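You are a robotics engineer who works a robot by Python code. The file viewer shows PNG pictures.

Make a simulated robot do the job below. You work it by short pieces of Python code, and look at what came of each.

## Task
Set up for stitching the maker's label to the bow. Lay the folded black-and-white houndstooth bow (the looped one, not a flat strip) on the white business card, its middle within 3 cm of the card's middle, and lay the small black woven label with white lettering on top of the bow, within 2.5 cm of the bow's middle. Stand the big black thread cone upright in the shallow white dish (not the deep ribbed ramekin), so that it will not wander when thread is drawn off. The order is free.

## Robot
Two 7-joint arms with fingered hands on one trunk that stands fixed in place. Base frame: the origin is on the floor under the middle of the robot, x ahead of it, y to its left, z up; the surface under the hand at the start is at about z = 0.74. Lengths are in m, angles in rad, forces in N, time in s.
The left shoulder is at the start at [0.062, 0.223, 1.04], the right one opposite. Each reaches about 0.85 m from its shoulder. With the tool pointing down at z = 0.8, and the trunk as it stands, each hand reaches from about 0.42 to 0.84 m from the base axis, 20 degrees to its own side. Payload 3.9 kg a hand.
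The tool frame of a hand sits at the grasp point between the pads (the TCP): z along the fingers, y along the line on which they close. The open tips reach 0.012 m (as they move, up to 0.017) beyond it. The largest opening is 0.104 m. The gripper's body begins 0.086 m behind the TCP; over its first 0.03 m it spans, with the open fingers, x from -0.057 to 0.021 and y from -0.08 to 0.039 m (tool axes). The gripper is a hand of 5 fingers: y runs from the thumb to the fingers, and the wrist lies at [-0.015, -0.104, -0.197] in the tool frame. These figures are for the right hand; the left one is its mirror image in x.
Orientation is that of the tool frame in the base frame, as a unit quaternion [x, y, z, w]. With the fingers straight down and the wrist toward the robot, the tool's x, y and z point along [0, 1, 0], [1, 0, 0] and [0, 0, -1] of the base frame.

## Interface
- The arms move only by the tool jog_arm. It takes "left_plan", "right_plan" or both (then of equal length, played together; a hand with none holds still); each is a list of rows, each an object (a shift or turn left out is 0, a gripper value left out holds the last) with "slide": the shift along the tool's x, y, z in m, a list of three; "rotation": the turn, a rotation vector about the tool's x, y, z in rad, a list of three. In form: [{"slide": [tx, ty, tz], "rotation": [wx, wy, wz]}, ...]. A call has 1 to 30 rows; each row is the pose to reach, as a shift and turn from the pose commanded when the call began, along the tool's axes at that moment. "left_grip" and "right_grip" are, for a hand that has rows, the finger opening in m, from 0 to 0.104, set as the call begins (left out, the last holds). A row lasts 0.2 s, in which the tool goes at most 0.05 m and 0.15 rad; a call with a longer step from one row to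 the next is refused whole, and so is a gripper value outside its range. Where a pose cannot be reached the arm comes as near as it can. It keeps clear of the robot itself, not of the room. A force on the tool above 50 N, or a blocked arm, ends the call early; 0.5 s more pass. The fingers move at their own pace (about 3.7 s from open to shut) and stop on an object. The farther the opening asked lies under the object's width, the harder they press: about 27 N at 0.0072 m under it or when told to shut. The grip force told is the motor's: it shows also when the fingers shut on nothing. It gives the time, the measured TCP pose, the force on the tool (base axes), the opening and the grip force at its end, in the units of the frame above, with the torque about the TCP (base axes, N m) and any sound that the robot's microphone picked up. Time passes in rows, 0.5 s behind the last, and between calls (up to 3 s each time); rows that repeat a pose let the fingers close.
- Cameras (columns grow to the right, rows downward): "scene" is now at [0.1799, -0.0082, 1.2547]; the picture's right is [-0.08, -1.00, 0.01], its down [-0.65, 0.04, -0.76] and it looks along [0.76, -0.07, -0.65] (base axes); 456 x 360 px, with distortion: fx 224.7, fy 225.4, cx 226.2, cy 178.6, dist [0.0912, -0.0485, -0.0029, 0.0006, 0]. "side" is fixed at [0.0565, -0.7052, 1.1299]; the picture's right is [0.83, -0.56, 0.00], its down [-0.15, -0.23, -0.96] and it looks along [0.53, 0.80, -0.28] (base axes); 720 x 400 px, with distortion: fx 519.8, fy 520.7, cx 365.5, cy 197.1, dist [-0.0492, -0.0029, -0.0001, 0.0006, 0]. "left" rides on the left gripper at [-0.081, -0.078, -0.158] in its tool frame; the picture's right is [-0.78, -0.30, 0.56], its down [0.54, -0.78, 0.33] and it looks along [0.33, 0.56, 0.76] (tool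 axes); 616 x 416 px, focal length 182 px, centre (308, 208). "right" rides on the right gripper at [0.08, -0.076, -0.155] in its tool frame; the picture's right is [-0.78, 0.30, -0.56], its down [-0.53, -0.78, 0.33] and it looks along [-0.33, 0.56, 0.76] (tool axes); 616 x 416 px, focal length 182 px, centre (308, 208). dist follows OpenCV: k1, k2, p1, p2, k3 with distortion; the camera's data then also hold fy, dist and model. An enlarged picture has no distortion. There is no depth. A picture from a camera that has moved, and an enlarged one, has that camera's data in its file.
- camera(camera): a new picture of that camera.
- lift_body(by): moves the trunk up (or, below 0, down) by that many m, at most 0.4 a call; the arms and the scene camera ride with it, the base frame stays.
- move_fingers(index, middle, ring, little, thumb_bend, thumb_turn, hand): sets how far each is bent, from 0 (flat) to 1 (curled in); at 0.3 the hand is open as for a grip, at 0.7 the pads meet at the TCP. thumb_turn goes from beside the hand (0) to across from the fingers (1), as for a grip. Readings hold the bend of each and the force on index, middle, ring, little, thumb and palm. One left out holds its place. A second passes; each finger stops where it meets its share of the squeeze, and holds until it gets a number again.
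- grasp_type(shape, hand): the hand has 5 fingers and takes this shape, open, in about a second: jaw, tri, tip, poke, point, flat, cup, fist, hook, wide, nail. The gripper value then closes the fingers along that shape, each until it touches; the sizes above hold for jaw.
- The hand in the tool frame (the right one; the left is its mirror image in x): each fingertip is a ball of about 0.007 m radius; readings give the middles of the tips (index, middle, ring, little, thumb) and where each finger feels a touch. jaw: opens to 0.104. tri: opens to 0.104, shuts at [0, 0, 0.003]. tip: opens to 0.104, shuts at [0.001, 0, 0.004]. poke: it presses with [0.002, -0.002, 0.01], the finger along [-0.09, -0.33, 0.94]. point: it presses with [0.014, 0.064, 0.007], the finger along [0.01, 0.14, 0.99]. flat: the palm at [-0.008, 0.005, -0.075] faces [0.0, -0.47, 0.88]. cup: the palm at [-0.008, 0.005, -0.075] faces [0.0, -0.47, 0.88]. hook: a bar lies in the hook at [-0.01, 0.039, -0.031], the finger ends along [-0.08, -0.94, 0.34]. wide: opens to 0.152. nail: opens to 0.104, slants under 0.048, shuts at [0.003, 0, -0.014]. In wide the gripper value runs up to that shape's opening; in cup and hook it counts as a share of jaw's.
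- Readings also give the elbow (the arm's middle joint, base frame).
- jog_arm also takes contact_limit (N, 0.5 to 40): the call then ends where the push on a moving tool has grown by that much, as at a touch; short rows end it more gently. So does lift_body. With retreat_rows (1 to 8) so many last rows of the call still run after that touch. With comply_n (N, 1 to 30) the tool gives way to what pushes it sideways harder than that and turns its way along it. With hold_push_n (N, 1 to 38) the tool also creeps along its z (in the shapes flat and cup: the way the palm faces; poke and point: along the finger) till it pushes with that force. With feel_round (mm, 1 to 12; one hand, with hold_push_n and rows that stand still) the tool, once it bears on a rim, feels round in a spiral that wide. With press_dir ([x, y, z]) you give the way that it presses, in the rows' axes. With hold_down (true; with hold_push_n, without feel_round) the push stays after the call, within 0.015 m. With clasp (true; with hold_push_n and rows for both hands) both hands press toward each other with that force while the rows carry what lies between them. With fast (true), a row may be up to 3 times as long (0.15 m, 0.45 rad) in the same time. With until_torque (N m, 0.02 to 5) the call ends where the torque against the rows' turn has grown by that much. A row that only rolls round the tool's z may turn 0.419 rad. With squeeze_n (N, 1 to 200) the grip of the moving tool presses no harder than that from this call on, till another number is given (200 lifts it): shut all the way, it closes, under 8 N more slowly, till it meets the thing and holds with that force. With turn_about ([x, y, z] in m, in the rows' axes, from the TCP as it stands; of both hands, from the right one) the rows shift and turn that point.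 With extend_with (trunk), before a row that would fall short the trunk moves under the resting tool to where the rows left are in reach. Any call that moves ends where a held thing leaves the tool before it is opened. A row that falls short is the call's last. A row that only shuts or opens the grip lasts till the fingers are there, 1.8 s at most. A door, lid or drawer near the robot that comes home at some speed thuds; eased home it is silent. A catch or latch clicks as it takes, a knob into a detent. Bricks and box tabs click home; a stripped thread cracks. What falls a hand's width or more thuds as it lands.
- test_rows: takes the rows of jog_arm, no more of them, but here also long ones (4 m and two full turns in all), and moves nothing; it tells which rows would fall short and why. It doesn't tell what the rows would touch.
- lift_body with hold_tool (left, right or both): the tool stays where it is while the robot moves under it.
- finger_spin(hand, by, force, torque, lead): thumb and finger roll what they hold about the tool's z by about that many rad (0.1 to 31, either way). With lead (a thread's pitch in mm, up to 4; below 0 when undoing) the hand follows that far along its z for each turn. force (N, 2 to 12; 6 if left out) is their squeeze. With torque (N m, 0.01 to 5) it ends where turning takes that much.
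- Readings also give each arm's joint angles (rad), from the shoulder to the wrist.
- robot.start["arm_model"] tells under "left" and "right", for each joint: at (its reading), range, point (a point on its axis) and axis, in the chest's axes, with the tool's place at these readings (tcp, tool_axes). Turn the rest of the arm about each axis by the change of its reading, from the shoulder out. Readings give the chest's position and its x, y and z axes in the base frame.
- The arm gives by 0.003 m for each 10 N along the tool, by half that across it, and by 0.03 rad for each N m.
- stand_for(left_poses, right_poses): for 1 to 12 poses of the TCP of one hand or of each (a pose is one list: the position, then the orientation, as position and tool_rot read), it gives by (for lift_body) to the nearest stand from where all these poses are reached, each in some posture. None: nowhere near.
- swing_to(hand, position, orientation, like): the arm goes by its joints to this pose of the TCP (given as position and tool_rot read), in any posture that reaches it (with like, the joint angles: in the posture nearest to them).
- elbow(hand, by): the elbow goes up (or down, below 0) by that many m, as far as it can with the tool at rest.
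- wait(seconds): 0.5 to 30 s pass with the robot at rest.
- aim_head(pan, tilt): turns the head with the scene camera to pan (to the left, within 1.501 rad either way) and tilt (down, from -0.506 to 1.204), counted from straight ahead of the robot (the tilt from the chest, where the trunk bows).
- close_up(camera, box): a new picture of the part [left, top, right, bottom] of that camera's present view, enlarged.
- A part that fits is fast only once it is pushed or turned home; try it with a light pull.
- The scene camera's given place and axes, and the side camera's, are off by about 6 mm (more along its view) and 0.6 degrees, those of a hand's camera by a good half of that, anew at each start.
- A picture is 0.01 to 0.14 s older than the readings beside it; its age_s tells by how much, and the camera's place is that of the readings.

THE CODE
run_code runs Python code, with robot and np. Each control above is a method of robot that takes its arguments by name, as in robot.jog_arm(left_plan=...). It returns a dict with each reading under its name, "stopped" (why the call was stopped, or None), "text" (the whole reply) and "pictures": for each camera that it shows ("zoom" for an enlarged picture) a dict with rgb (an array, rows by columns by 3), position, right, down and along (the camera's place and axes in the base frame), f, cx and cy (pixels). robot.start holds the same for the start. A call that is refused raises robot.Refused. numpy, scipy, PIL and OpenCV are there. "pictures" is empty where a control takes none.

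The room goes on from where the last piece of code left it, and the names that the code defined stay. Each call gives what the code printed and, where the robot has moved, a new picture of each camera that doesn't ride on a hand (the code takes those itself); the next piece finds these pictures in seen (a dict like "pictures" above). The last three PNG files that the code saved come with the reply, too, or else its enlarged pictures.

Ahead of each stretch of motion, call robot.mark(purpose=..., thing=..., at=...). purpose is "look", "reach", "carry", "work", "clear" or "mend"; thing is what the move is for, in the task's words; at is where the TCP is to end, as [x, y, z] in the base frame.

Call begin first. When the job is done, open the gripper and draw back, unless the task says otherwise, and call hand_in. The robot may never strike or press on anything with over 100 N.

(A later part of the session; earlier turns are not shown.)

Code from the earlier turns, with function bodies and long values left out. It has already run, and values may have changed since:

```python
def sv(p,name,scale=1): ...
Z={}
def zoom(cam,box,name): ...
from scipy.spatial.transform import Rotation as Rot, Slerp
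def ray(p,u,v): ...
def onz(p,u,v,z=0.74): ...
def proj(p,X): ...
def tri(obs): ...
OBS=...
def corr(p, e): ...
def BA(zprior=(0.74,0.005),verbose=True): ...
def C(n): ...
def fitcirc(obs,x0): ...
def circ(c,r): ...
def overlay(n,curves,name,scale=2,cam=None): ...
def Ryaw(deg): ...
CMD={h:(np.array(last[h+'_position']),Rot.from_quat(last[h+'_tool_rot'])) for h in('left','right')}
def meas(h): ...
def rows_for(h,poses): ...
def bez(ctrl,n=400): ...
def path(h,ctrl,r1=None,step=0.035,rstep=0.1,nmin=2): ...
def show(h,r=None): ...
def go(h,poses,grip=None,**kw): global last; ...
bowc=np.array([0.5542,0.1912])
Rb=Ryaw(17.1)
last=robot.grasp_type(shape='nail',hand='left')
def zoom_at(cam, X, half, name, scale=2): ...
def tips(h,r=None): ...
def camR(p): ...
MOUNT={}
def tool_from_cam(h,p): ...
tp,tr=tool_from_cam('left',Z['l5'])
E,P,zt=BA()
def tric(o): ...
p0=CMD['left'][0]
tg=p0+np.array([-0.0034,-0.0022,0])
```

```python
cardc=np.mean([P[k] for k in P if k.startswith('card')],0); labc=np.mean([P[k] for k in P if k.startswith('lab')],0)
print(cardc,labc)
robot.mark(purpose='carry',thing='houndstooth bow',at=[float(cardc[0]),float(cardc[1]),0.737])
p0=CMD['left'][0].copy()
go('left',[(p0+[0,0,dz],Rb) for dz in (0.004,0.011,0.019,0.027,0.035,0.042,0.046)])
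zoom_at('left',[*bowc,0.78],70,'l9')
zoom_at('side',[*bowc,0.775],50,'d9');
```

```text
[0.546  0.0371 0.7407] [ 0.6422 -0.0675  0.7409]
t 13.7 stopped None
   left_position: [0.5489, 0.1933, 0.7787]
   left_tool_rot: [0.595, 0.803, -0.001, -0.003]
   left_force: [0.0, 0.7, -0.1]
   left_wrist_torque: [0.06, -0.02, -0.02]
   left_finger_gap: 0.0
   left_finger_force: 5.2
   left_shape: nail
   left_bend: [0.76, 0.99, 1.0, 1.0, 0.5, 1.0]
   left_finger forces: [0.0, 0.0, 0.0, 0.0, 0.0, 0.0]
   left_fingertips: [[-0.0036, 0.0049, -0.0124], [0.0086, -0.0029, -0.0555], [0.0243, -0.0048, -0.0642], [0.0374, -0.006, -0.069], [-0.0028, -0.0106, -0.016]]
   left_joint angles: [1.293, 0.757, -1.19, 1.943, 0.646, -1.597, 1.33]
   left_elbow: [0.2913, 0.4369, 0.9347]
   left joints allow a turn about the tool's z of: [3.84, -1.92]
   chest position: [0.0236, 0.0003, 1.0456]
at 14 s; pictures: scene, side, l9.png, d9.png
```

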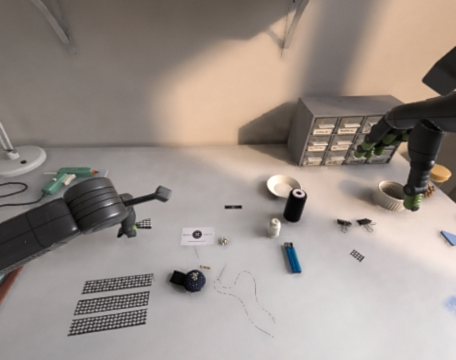

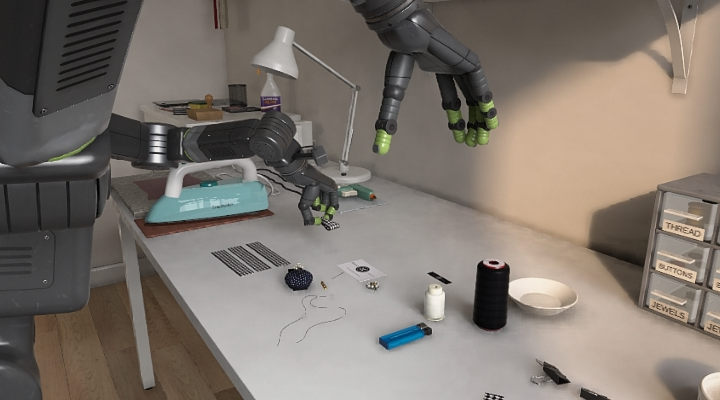

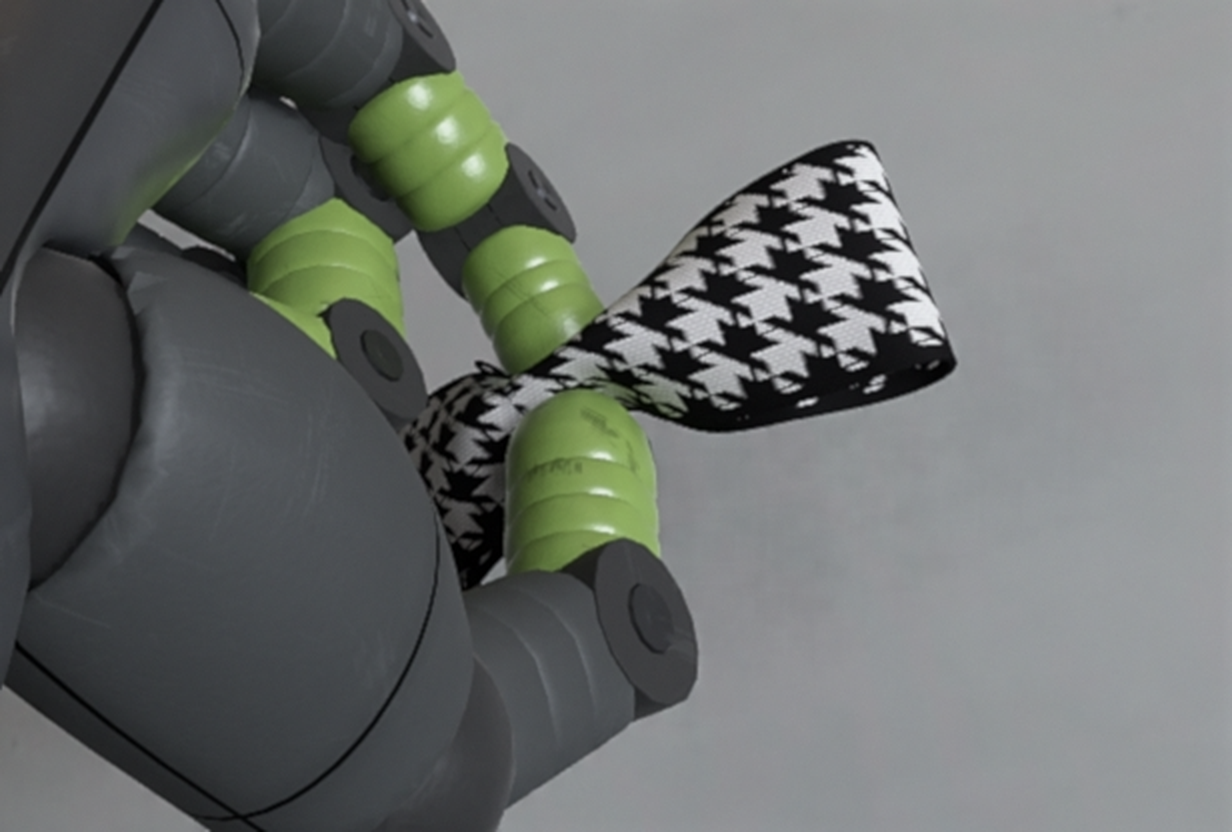

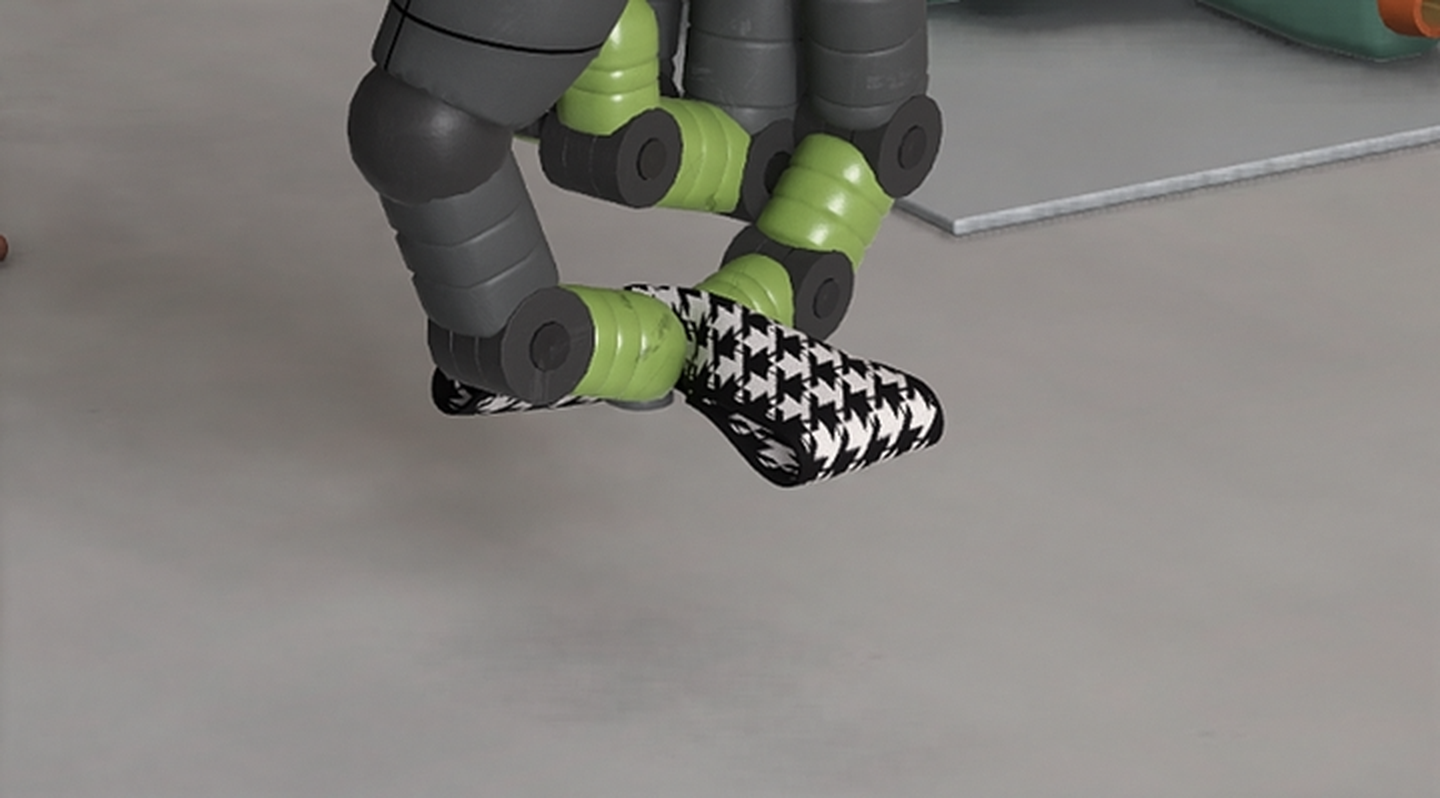

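```python
print(onz(C('s1'),272,288,0.765),onz(C('s1'),272,300,0.78))
Rc=Ryaw(-2)
tc=np.array([0.5445,0.0385,0.7375])
go('left',path('left',[[0.547,0.11,0.785],[tc[0],tc[1],0.79],[tc[0],tc[1],0.775],tc],Rc,step=0.022))
zoom_at('left',cardc,80,'l10')
zoom_at('side',cardc+[0,0,0.015],60,'d10');
```

```text
[0.4388 0.0387 0.765 ] [0.4221 0.0372 0.78  ]
t 16.8 stopped None
   left_position: [0.5435, 0.0379, 0.7384]
   left_tool_rot: [0.718, 0.696, 0.0, -0.001]
   left_force: [0.9, 0.1, -0.5]
   left_wrist_torque: [-0.01, 0.01, 0.02]
   left_finger_gap: 0.0
   left_finger_force: 5.3
   left_shape: nail
   left_bend: [0.76, 0.99, 1.0, 1.0, 0.5, 1.0]
   left_finger forces: [0.1, 0.0, 0.0, 0.0, 0.0, 0.1]
   left_fingertips: [[-0.0036, 0.0049, -0.0124], [0.0086, -0.0029, -0.0555], [0.0243, -0.0048, -0.0642], [0.0374, -0.006, -0.069], [-0.0028, -0.0106, -0.016]]
   left_joint angles: [1.286, 0.429, -1.326, 1.799, 0.553, -1.487, 1.246]
   left_elbow: [0.3369, 0.3437, 0.9062]
   left joints allow a turn about the tool's z of: [3.491, -2.094]
   chest position: [0.0243, -0.0003, 1.0478]
at 17 s; pictures: scene, side, l10.png, d10.png
```

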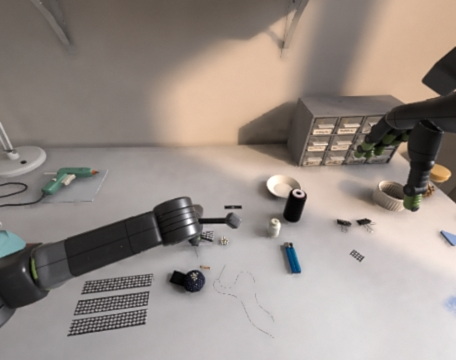

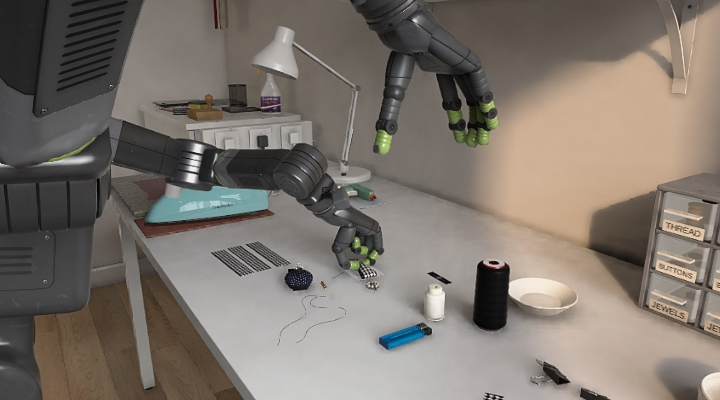

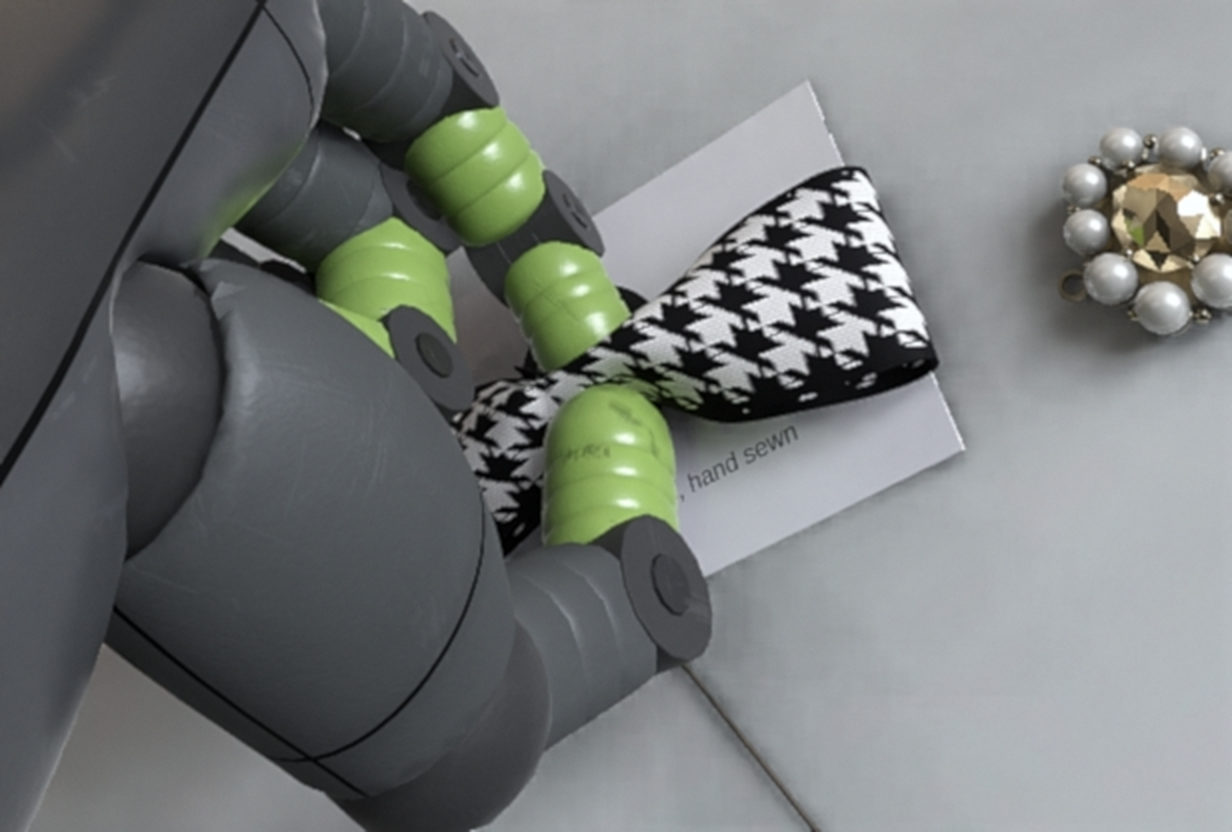

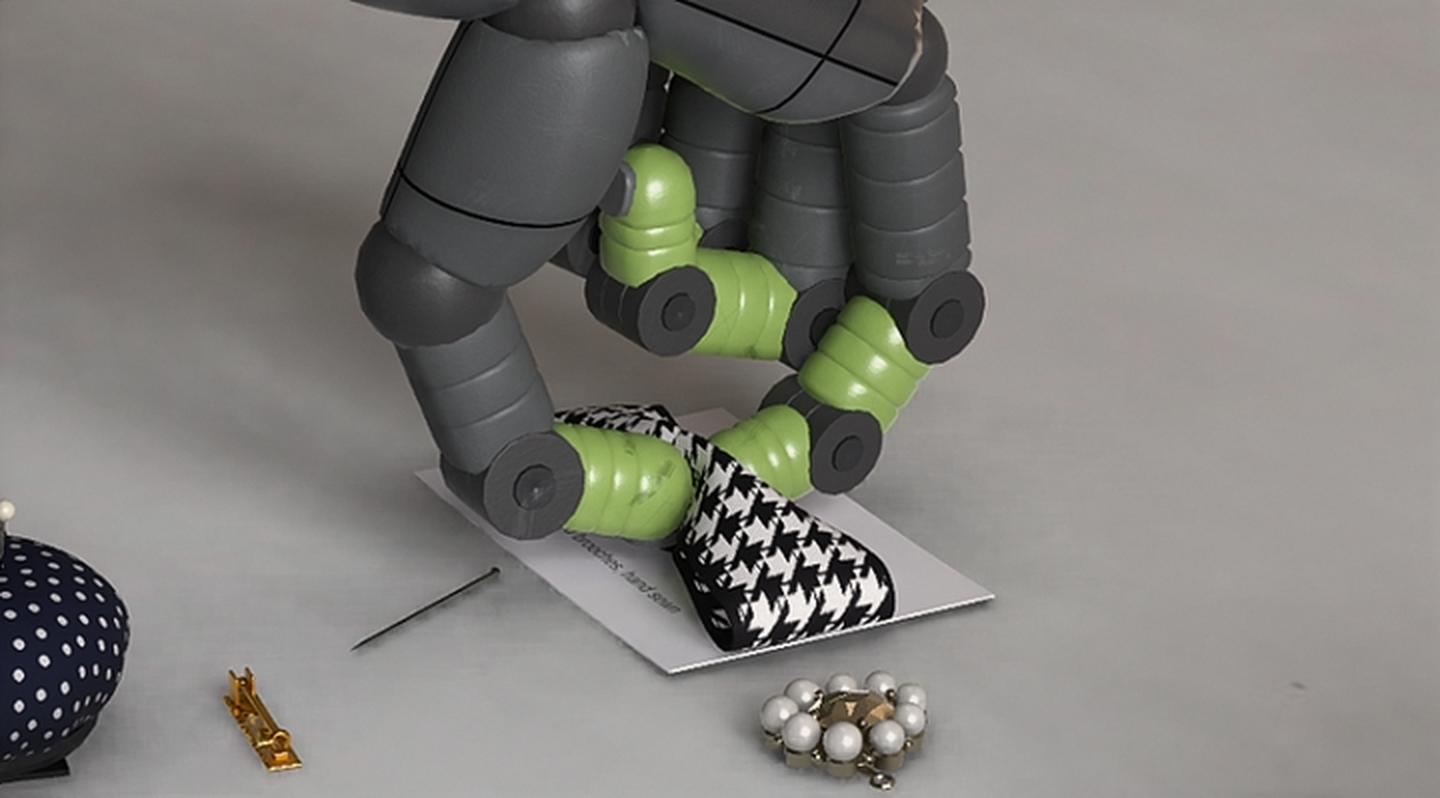

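```python
robot.mark(purpose='clear',thing='houndstooth bow',at=[float(tc[0]),float(tc[1]),0.77])
go('left',[CMD['left']],grip=0.043)
zoom_at('left',cardc,80,'l11')
zoom_at('side',cardc+[0,0,0.015],60,'d11')
zoom_at('left',labc,50,'l12');
```

```text
t 17.8 stopped None
   left_position: [0.5435, 0.038, 0.7386]
   left_tool_rot: [0.718, 0.696, 0.0, 0.0]
   left_force: [0.2, 0.2, 0.3]
   left_mean force: [0.11, 0.06, 0.0]
   left_wrist_torque: [-0.06, -0.02, 0.01]
   left_finger_gap: 0.0422
   left_finger_force: 0.2
   left_shape: nail
   left_bend: [0.62, 0.93, 0.97, 0.97, 0.42, 1.0]
   left_finger forces: [0.0, 0.0, 0.0, 0.0, 0.0, 0.1]
   left_fingertips: [[-0.0004, 0.029, -0.0134], [0.0089, -0.004, -0.0469], [0.025, -0.0055, -0.058], [0.0372, -0.0079, -0.0626], [-0.0002, -0.0287, -0.0139]]
   left_joint angles: [1.286, 0.429, -1.326, 1.799, 0.553, -1.487, 1.246]
   left_elbow: [0.3369, 0.3437, 0.9062]
   left joints allow a turn about the tool's z of: [3.491, -2.094]
   chest position: [0.0243, -0.0003, 1.0477]
at 18 s; pictures: scene, side, l11.png, d11.png, l12.png
```

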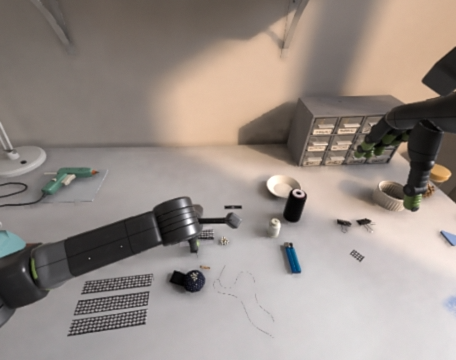

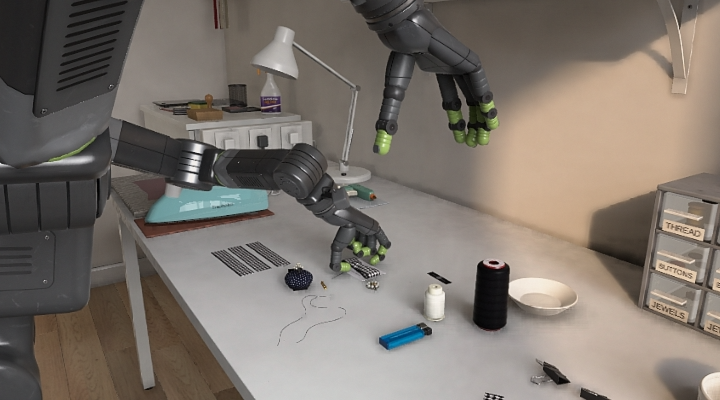

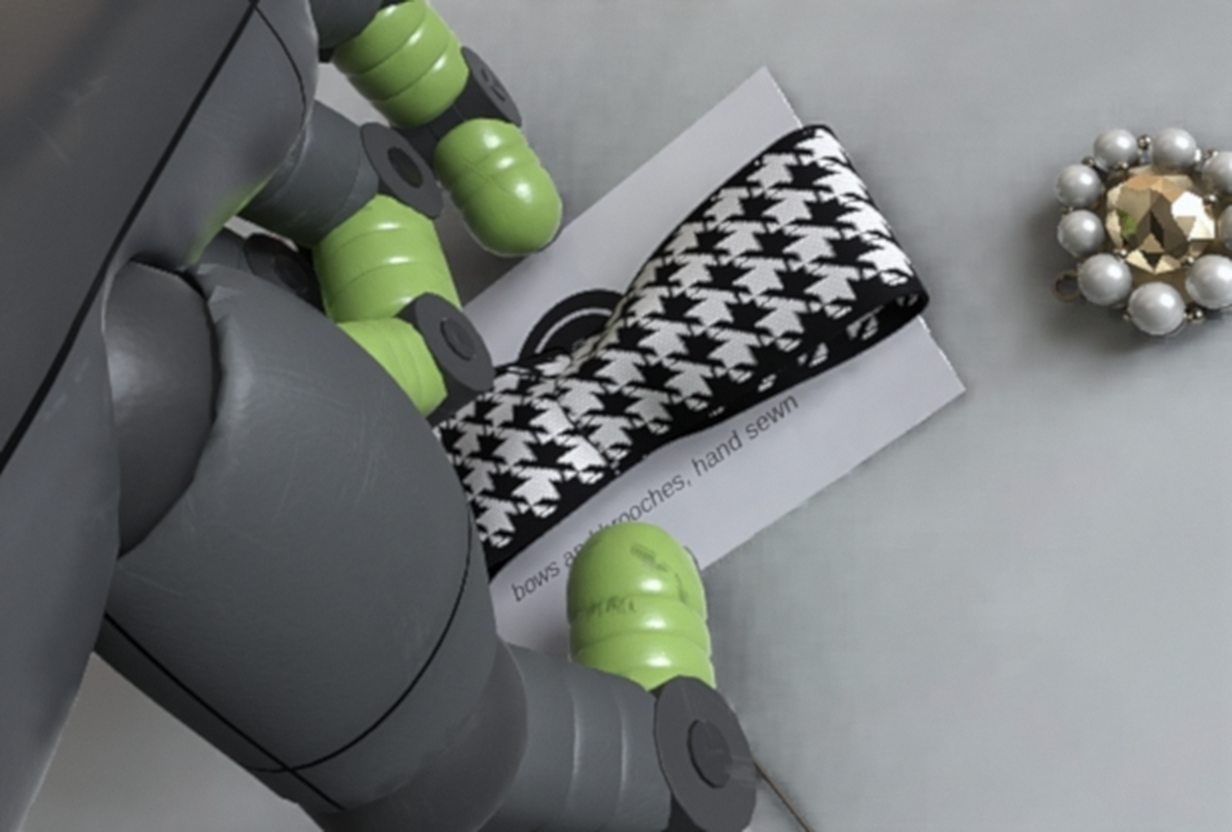

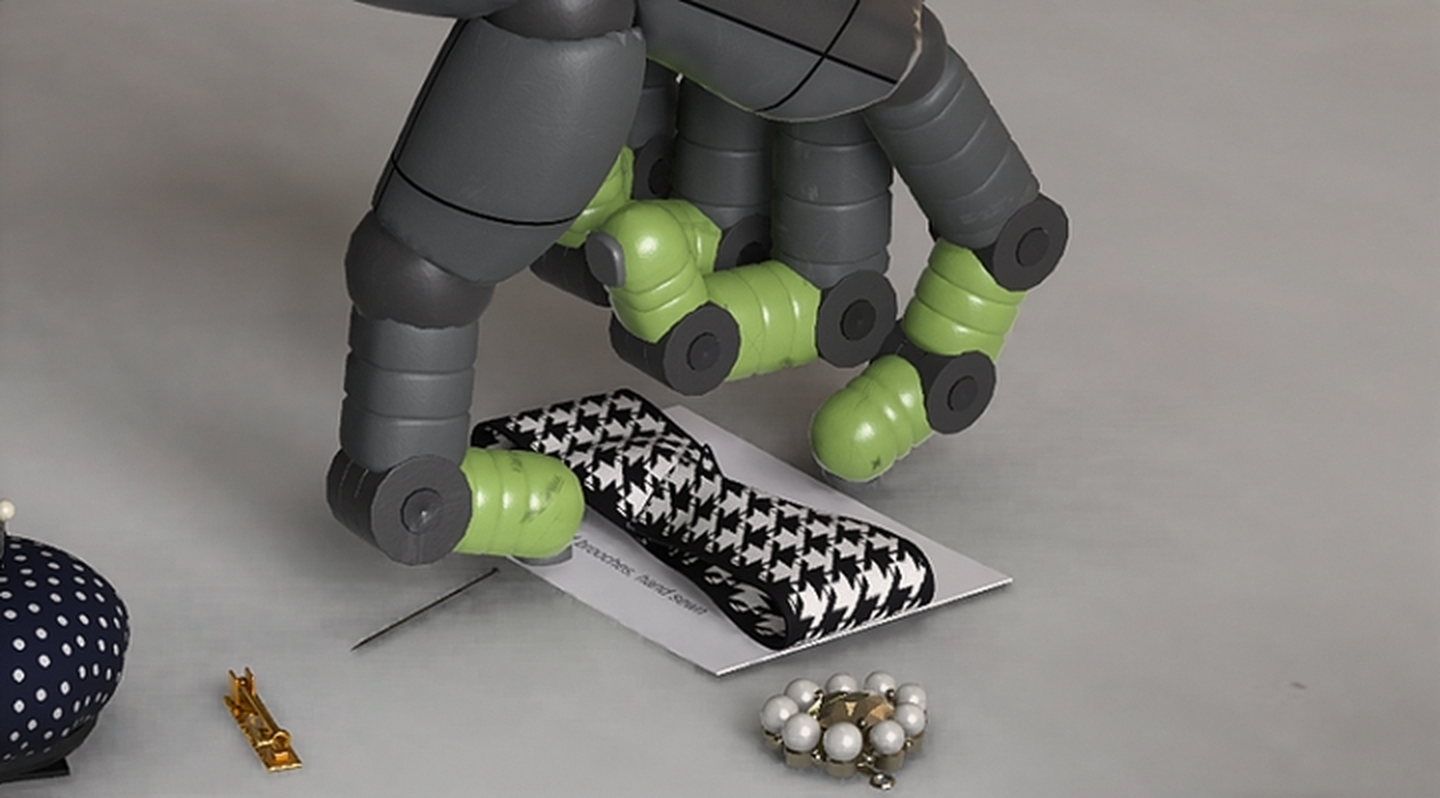

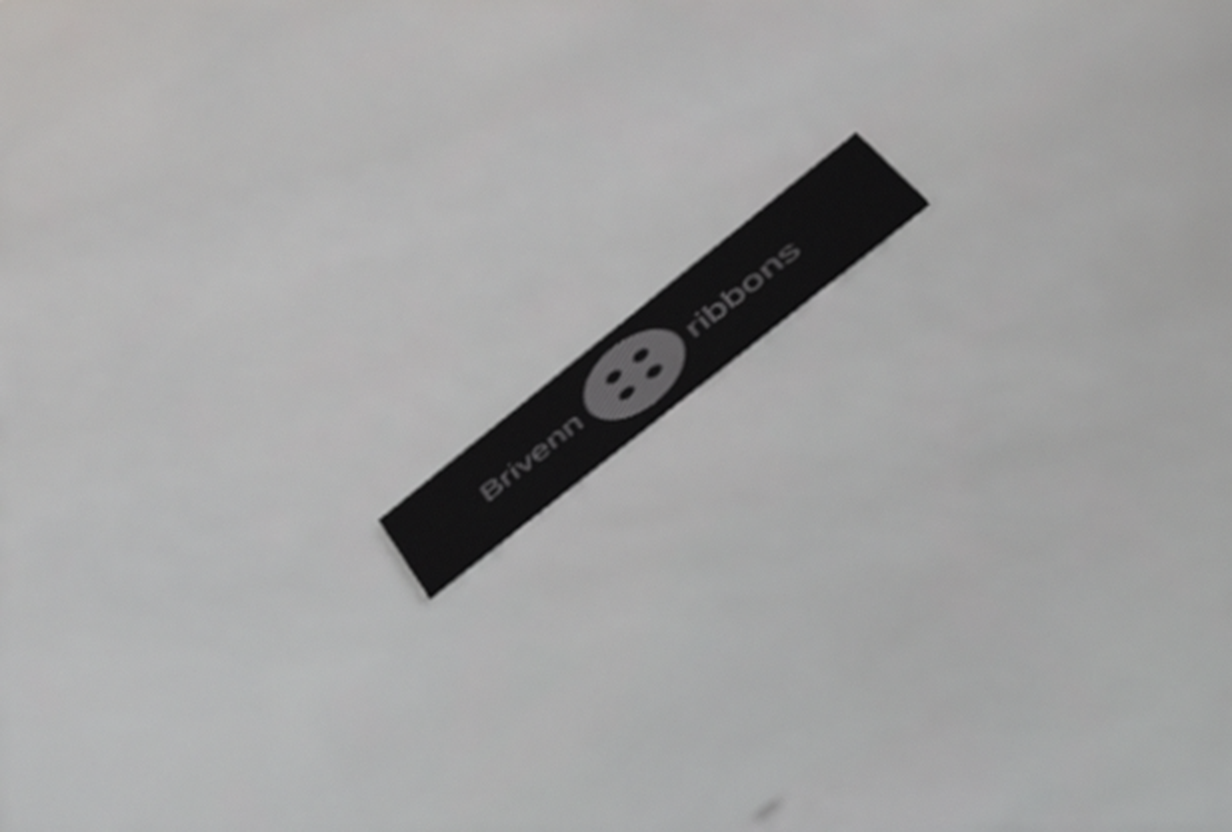

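```python
L=np.array([onz(C('l12'),u/2,v/2,0.7406) for u,v in [(379,520),(856,132),(929,204),(430,599)]]);print(L,L.mean(0))
print([onz(C('l11'),u/2,v/2,0.7404) for u,v in [(765,66),(966,390)]])
go('left',[(tc+[0,0,dz],Rc) for dz in (0.005,0.014,0.024,0.031)])
Rl=Ryaw(-2.8)
tl=np.array([labc[0]-0.001,labc[1]+0.001,0.750])
robot.mark(purpose='reach',thing='woven label',at=[float(tl[0]),float(tl[1]),0.733])
go('left',path('left',[[0.57,0.01,0.785],[tl[0],tl[1],0.79],tl],Rl,step=0.025),grip=0.024)
zoom_at('left',labc+[0,0,0.008],55,'l13')
zoom_at('side',labc+[0,0,0.015],45,'d13')
zoom_at('right',labc+[0,0,0.01],40,'r13');
```

```text
[[ 0.6513 -0.0427  0.7406]
 [ 0.6485 -0.0966  0.7406]
 [ 0.6344 -0.0959  0.7406]
 [ 0.6371 -0.042   0.7406]] [ 0.6428 -0.0693  0.7406]
[array([ 0.5765, -0.0018,  0.7404]), array([ 0.5205, -0.0046,  0.7404])]
t 19.9 stopped None
   left_position: [0.5426, 0.0391, 0.7679]
   left_tool_rot: [0.718, 0.696, 0.0, 0.0]
   left_force: [0.5, 0.3, -0.3]
   left_wrist_torque: [-0.02, 0.0, 0.01]
   left_finger_gap: 0.0426
   left_finger_force: 0.1
   left_shape: nail
   left_bend: [0.62, 0.93, 0.95, 0.96, 0.41, 1.0]
   left_finger forces: [0.0, 0.1, 0.0, 0.0, 0.0, 0.0]
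   left_fingertips: [[-0.0004, 0.029, -0.0134], [0.0089, -0.004, -0.0469], [0.025, -0.0068, -0.0558], [0.0368, -0.0079, -0.0616], [-0.0002, -0.0287, -0.0139]]
   left_joint angles: [1.342, 0.436, -1.304, 1.831, 0.613, -1.536, 1.239]
   left_elbow: [0.3413, 0.3436, 0.9234]
   left joints allow a turn about the tool's z of: [3.665, -2.094]
   chest position: [0.0245, -0.0002, 1.0473]
t 22.4 stopped None
   left_position: [0.6405, -0.067, 0.7493]
   left_tool_rot: [0.725, 0.689, 0.0, -0.002]
   left_force: [0.5, 0.3, -0.8]
   left_wrist_torque: [-0.06, 0.02, 0.04]
   left_finger_gap: 0.0244
   left_finger_force: 0.0
   left_shape: nail
   left_bend: [0.71, 0.93, 0.95, 0.96, 0.5, 1.0]
   left_finger forces: [0.0, 0.1, 0.0, 0.1, 0.0, 0.0]
   left_fingertips: [[-0.0034, 0.0205, -0.0128], [0.0089, -0.004, -0.0469], [0.0254, -0.0072, -0.055], [0.037, -0.0074, -0.0621], [-0.0018, -0.02, -0.0148]]
   left_joint angles: [1.417, 0.019, -1.325, 1.141, 0.607, -1.306, 1.073]
   left_elbow: [0.3716, 0.2121, 0.9324]
   left joints allow a turn about the tool's z of: [1.571, -0.873]
   chest position: [0.0242, -0.0016, 1.0461]
at 22 s; pictures: scene, side, l13.png, d13.png, r13.png
```

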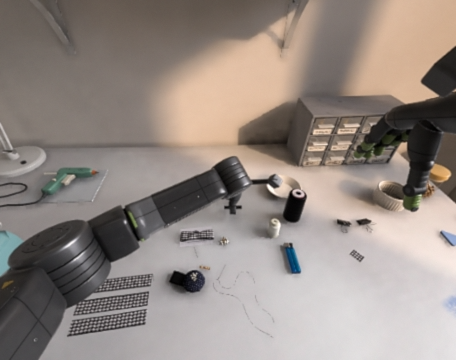

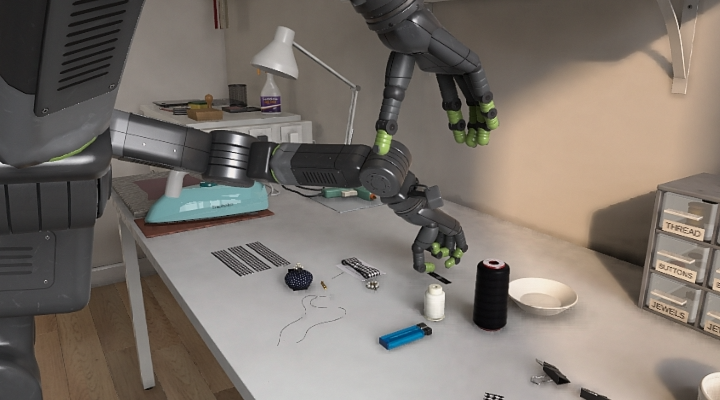

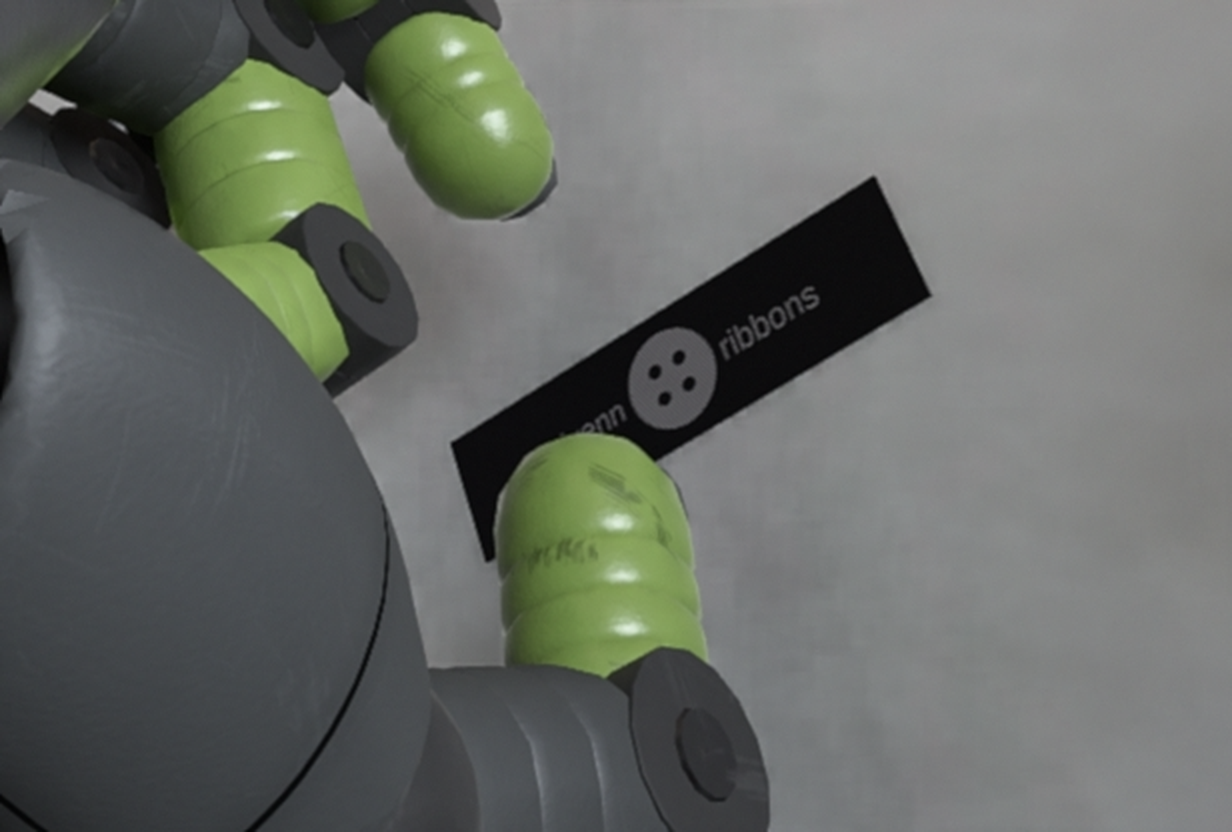

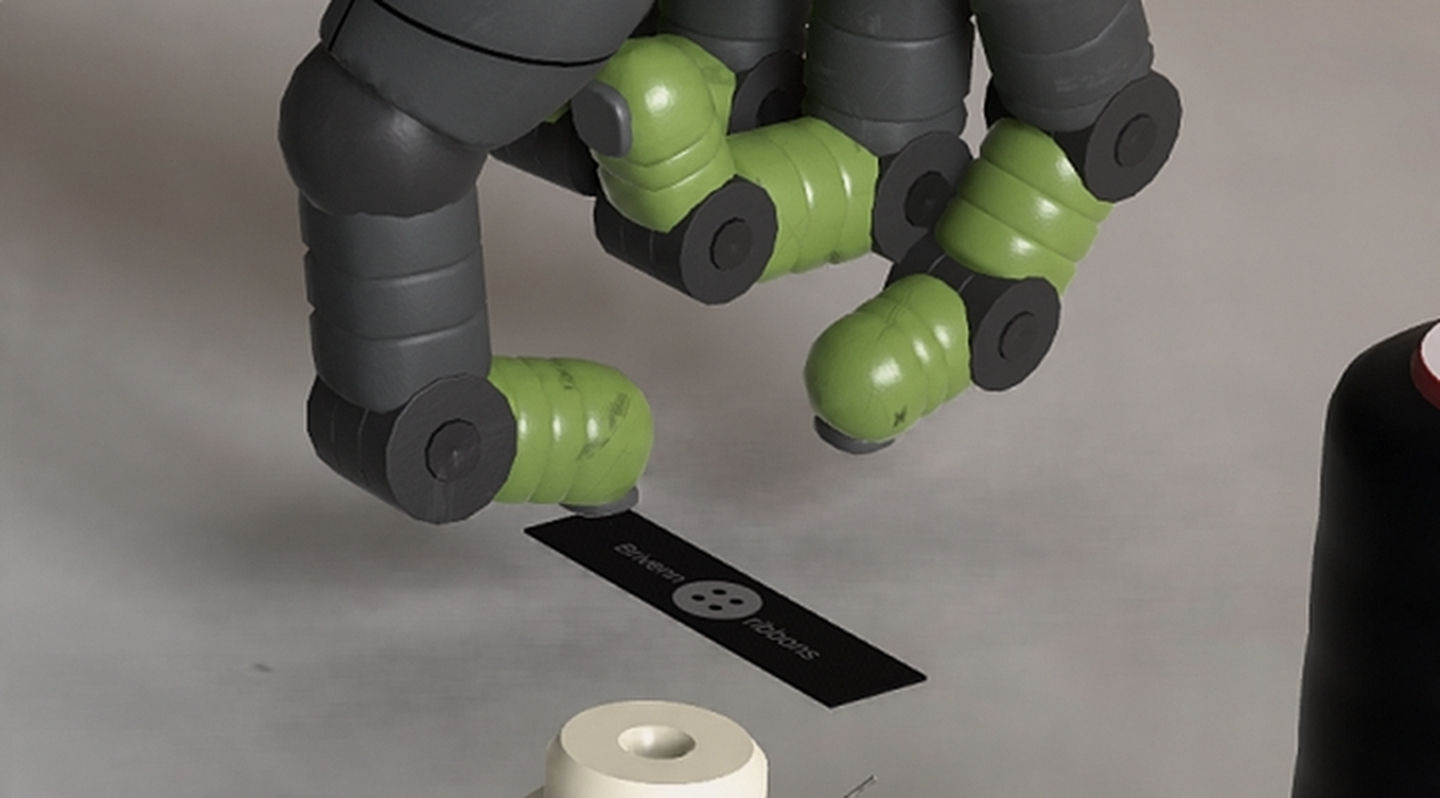

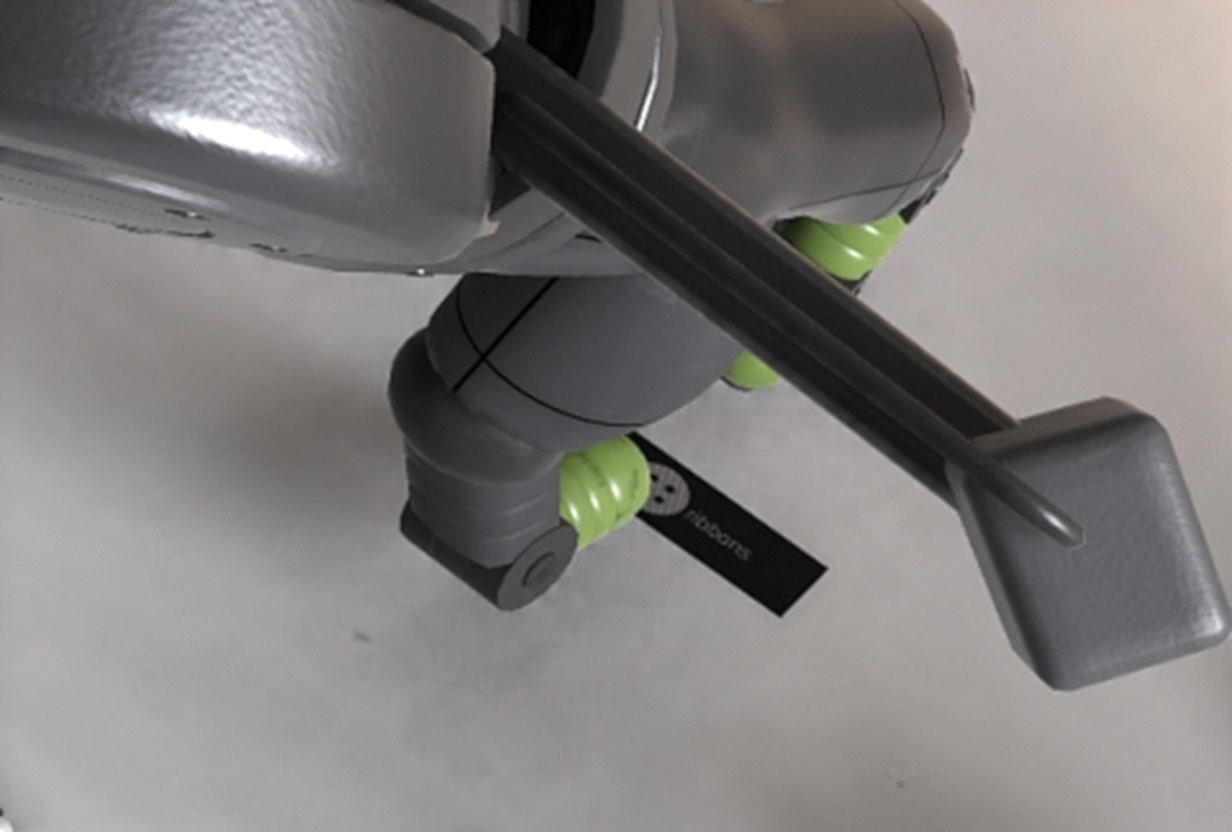

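```python
tp,tr=tool_from_cam('left',Z['l13']);print(tp,tr.as_quat())
Xs={}
for nm,o in {'idx':[('l13',482/2,146/2),('d13',864/2,378/2)],'thumb':[('l13',592/2,530/2),('d13',586/2,432/2)],'label':[('l13',672/2,378/2),('d13',717/2,600/2)],'FR':[('l13',876/2,176/2),('d13',927/2,677/2)],'NL':[('l13',485/2,562/2),('d13',524/2,529/2)]}.items():
    X,r_=tric(o);Xs[nm]=X;print(nm,X,r_,tr.inv().apply(X-tp))
print((Xs['idx']+Xs['thumb'])/2-Xs['label'])
zoom_at('side',cardc+[0,0,0.005],40,'d14')
zoom_at('scene',cardc+[0,0,0.005],38,'s14')
zoom_at('right',cardc+[0,0,0.005],50,'r14');
```

```text
[ 0.6418 -0.0674  0.7505] [ 0.7251  0.6886  0.0015 -0.0028]
idx [ 0.6627 -0.0683  0.763 ] [0.001 0.001] [ 0.0002  0.0209 -0.0125]
thumb [ 0.6231 -0.0659  0.7648] [0.0003 0.0003] [ 0.0006 -0.0187 -0.0143]
label [ 0.6431 -0.0669  0.7403] [0.0007 0.0007] [0.0005 0.0013 0.0102]
FR [ 0.6483 -0.0951  0.7407] [0.0008 0.0008] [-0.0274  0.008   0.0096]
NL [ 0.6382 -0.0395  0.7398] [0.0006 0.0006] [ 0.0276 -0.005   0.0109]
[-0.0001 -0.0002  0.0236]
at 22 s; pictures: d14.png, s14.png, r14.png
```

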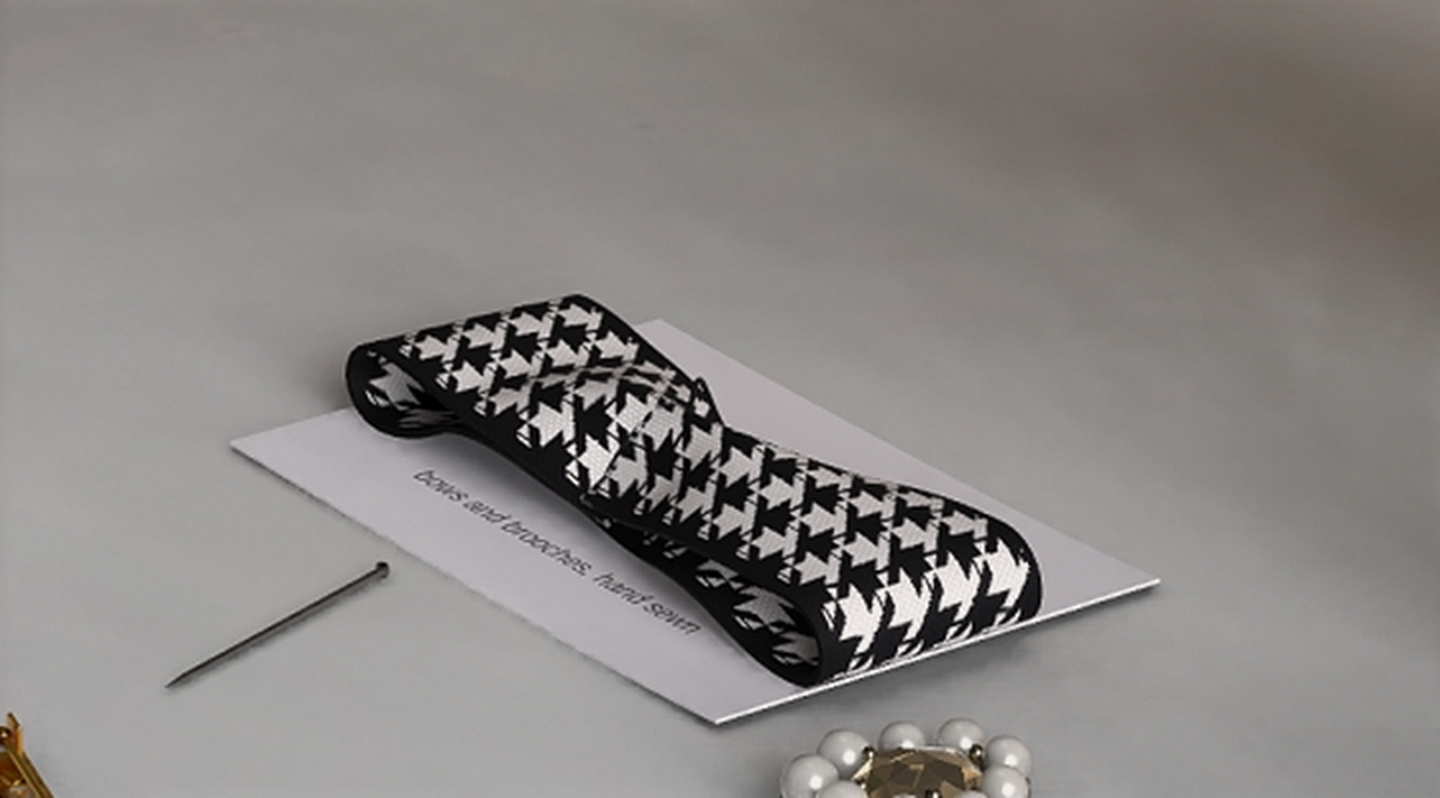

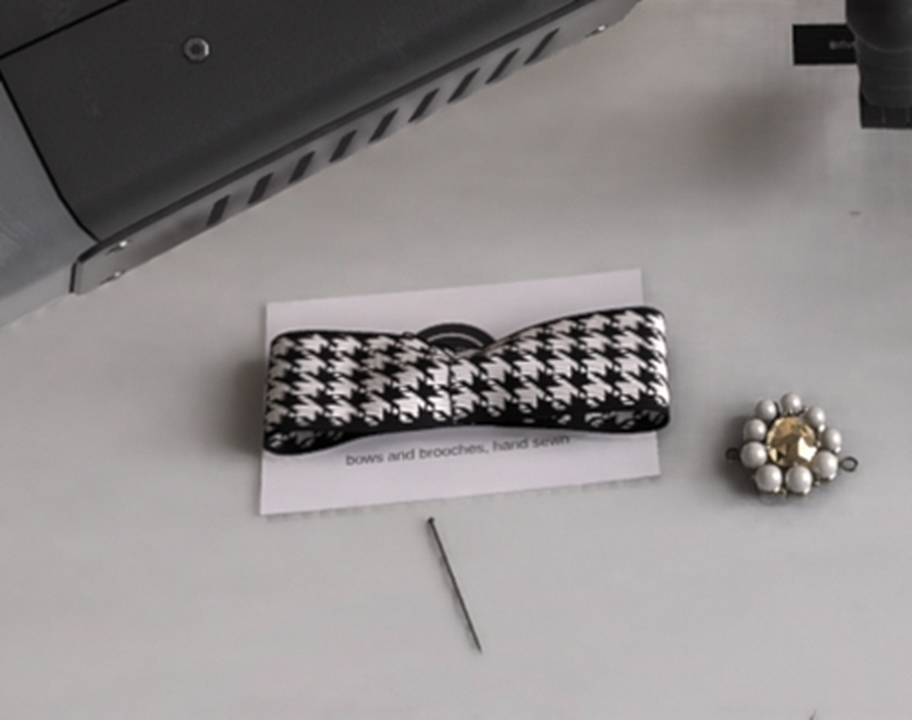

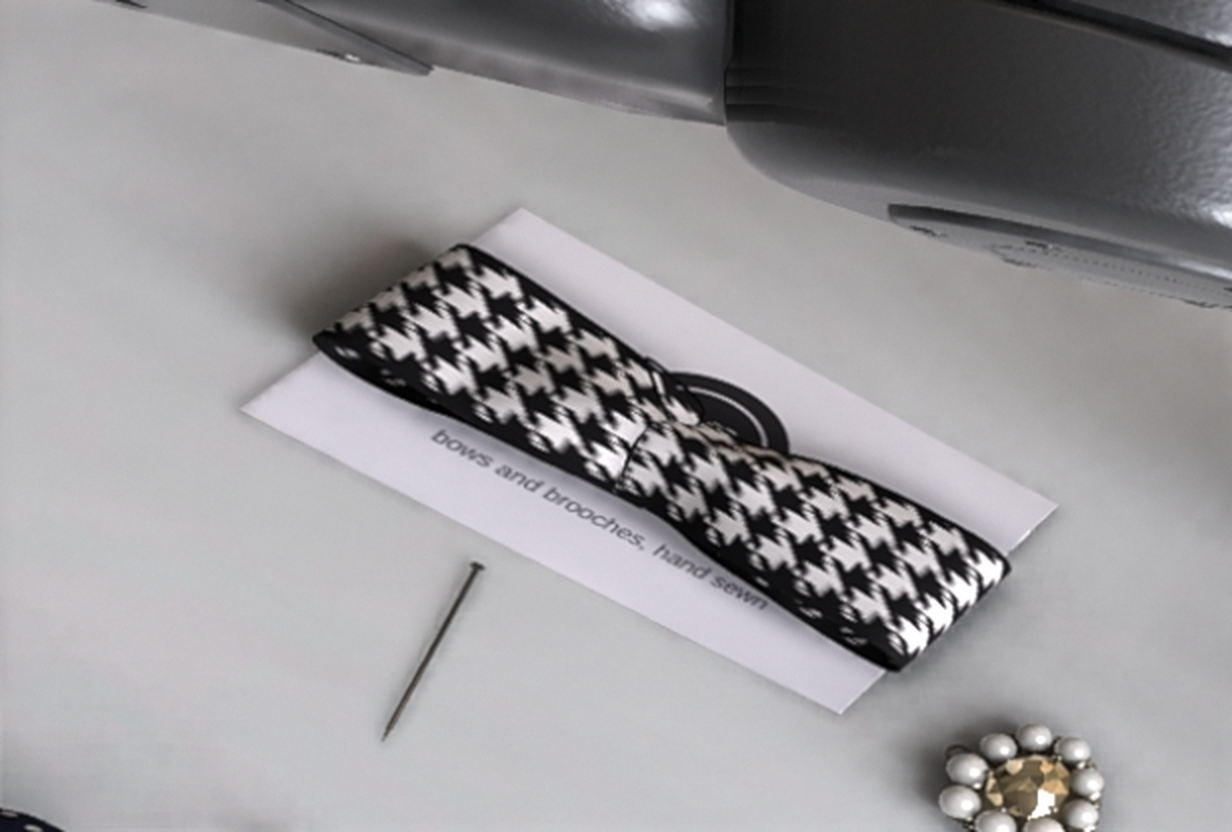

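```python
Rl2=Rl*Rot.from_rotvec([np.radians(-3.5),0,0])
t2=tl.copy();t2[0]+=0.0007;t2[2]=0.7355
go('left',path('left',[t2],Rl2,step=0.008))
go('left',[CMD['left']]*6,hold_push_n=3)
zoom_at('left',labc+[0,0,0.004],50,'l15')
zoom_at('side',labc+[0,0,0.008],40,'d15');
```

```text
t 23.4 stopped None
   left_position: [0.6413, -0.0665, 0.735]
   left_tool_rot: [0.725, 0.688, 0.02, 0.022]
   left_force: [0.4, -0.3, 0.0]
   left_wrist_torque: [-0.03, 0.01, -0.03]
   left_finger_gap: 0.0244
   left_finger_force: 0.0
   left_shape: nail
   left_bend: [0.71, 0.93, 0.95, 0.96, 0.5, 1.0]
   left_finger forces: [0.0, 0.0, 0.0, 0.0, 0.1, 0.0]
   left_fingertips: [[-0.0034, 0.0205, -0.0128], [0.0089, -0.004, -0.0469], [0.0254, -0.0072, -0.055], [0.037, -0.0074, -0.0621], [-0.0018, -0.02, -0.0148]]
   left_joint angles: [1.381, 0.038, -1.353, 1.18, 0.524, -1.264, 1.131]
   left_elbow: [0.3701, 0.2121, 0.9217]
   left joints allow a turn about the tool's z of: [1.571, -0.873]
   chest position: [0.0242, -0.0017, 1.0461]
t 25.0 stopped None
   left_position: [0.6408, -0.0673, 0.7335]
   left_tool_rot: [0.724, 0.689, 0.021, 0.021]
   left_force: [-1.1, -1.0, 3.5]
   left_mean force: [-0.99, 0.04, 2.77]
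   left_wrist_torque: [0.0, 0.03, 0.0]
   left_finger_gap: 0.0241
   left_finger_force: 0.0
   left_shape: nail
   left_bend: [0.71, 0.93, 0.95, 0.96, 0.5, 1.0]
   left_finger forces: [0.0, 0.0, 0.0, 0.1, 3.6, 0.0]
   left_fingertips: [[-0.0034, 0.0205, -0.0128], [0.0089, -0.004, -0.0469], [0.0254, -0.0072, -0.055], [0.037, -0.0074, -0.0621], [-0.0018, -0.02, -0.0148]]
   left_touch: [-, -, -, -, [0.0012, -0.0217, -0.0067]]
   left_joint angles: [1.379, 0.038, -1.351, 1.176, 0.524, -1.262, 1.129]
   left_elbow: [0.3701, 0.2121, 0.9217]
   left joints allow a turn about the tool's z of: [1.571, -0.873]
   chest position: [0.0237, -0.0016, 1.0462]
at 25 s; pictures: scene, side, l15.png, d15.png
```

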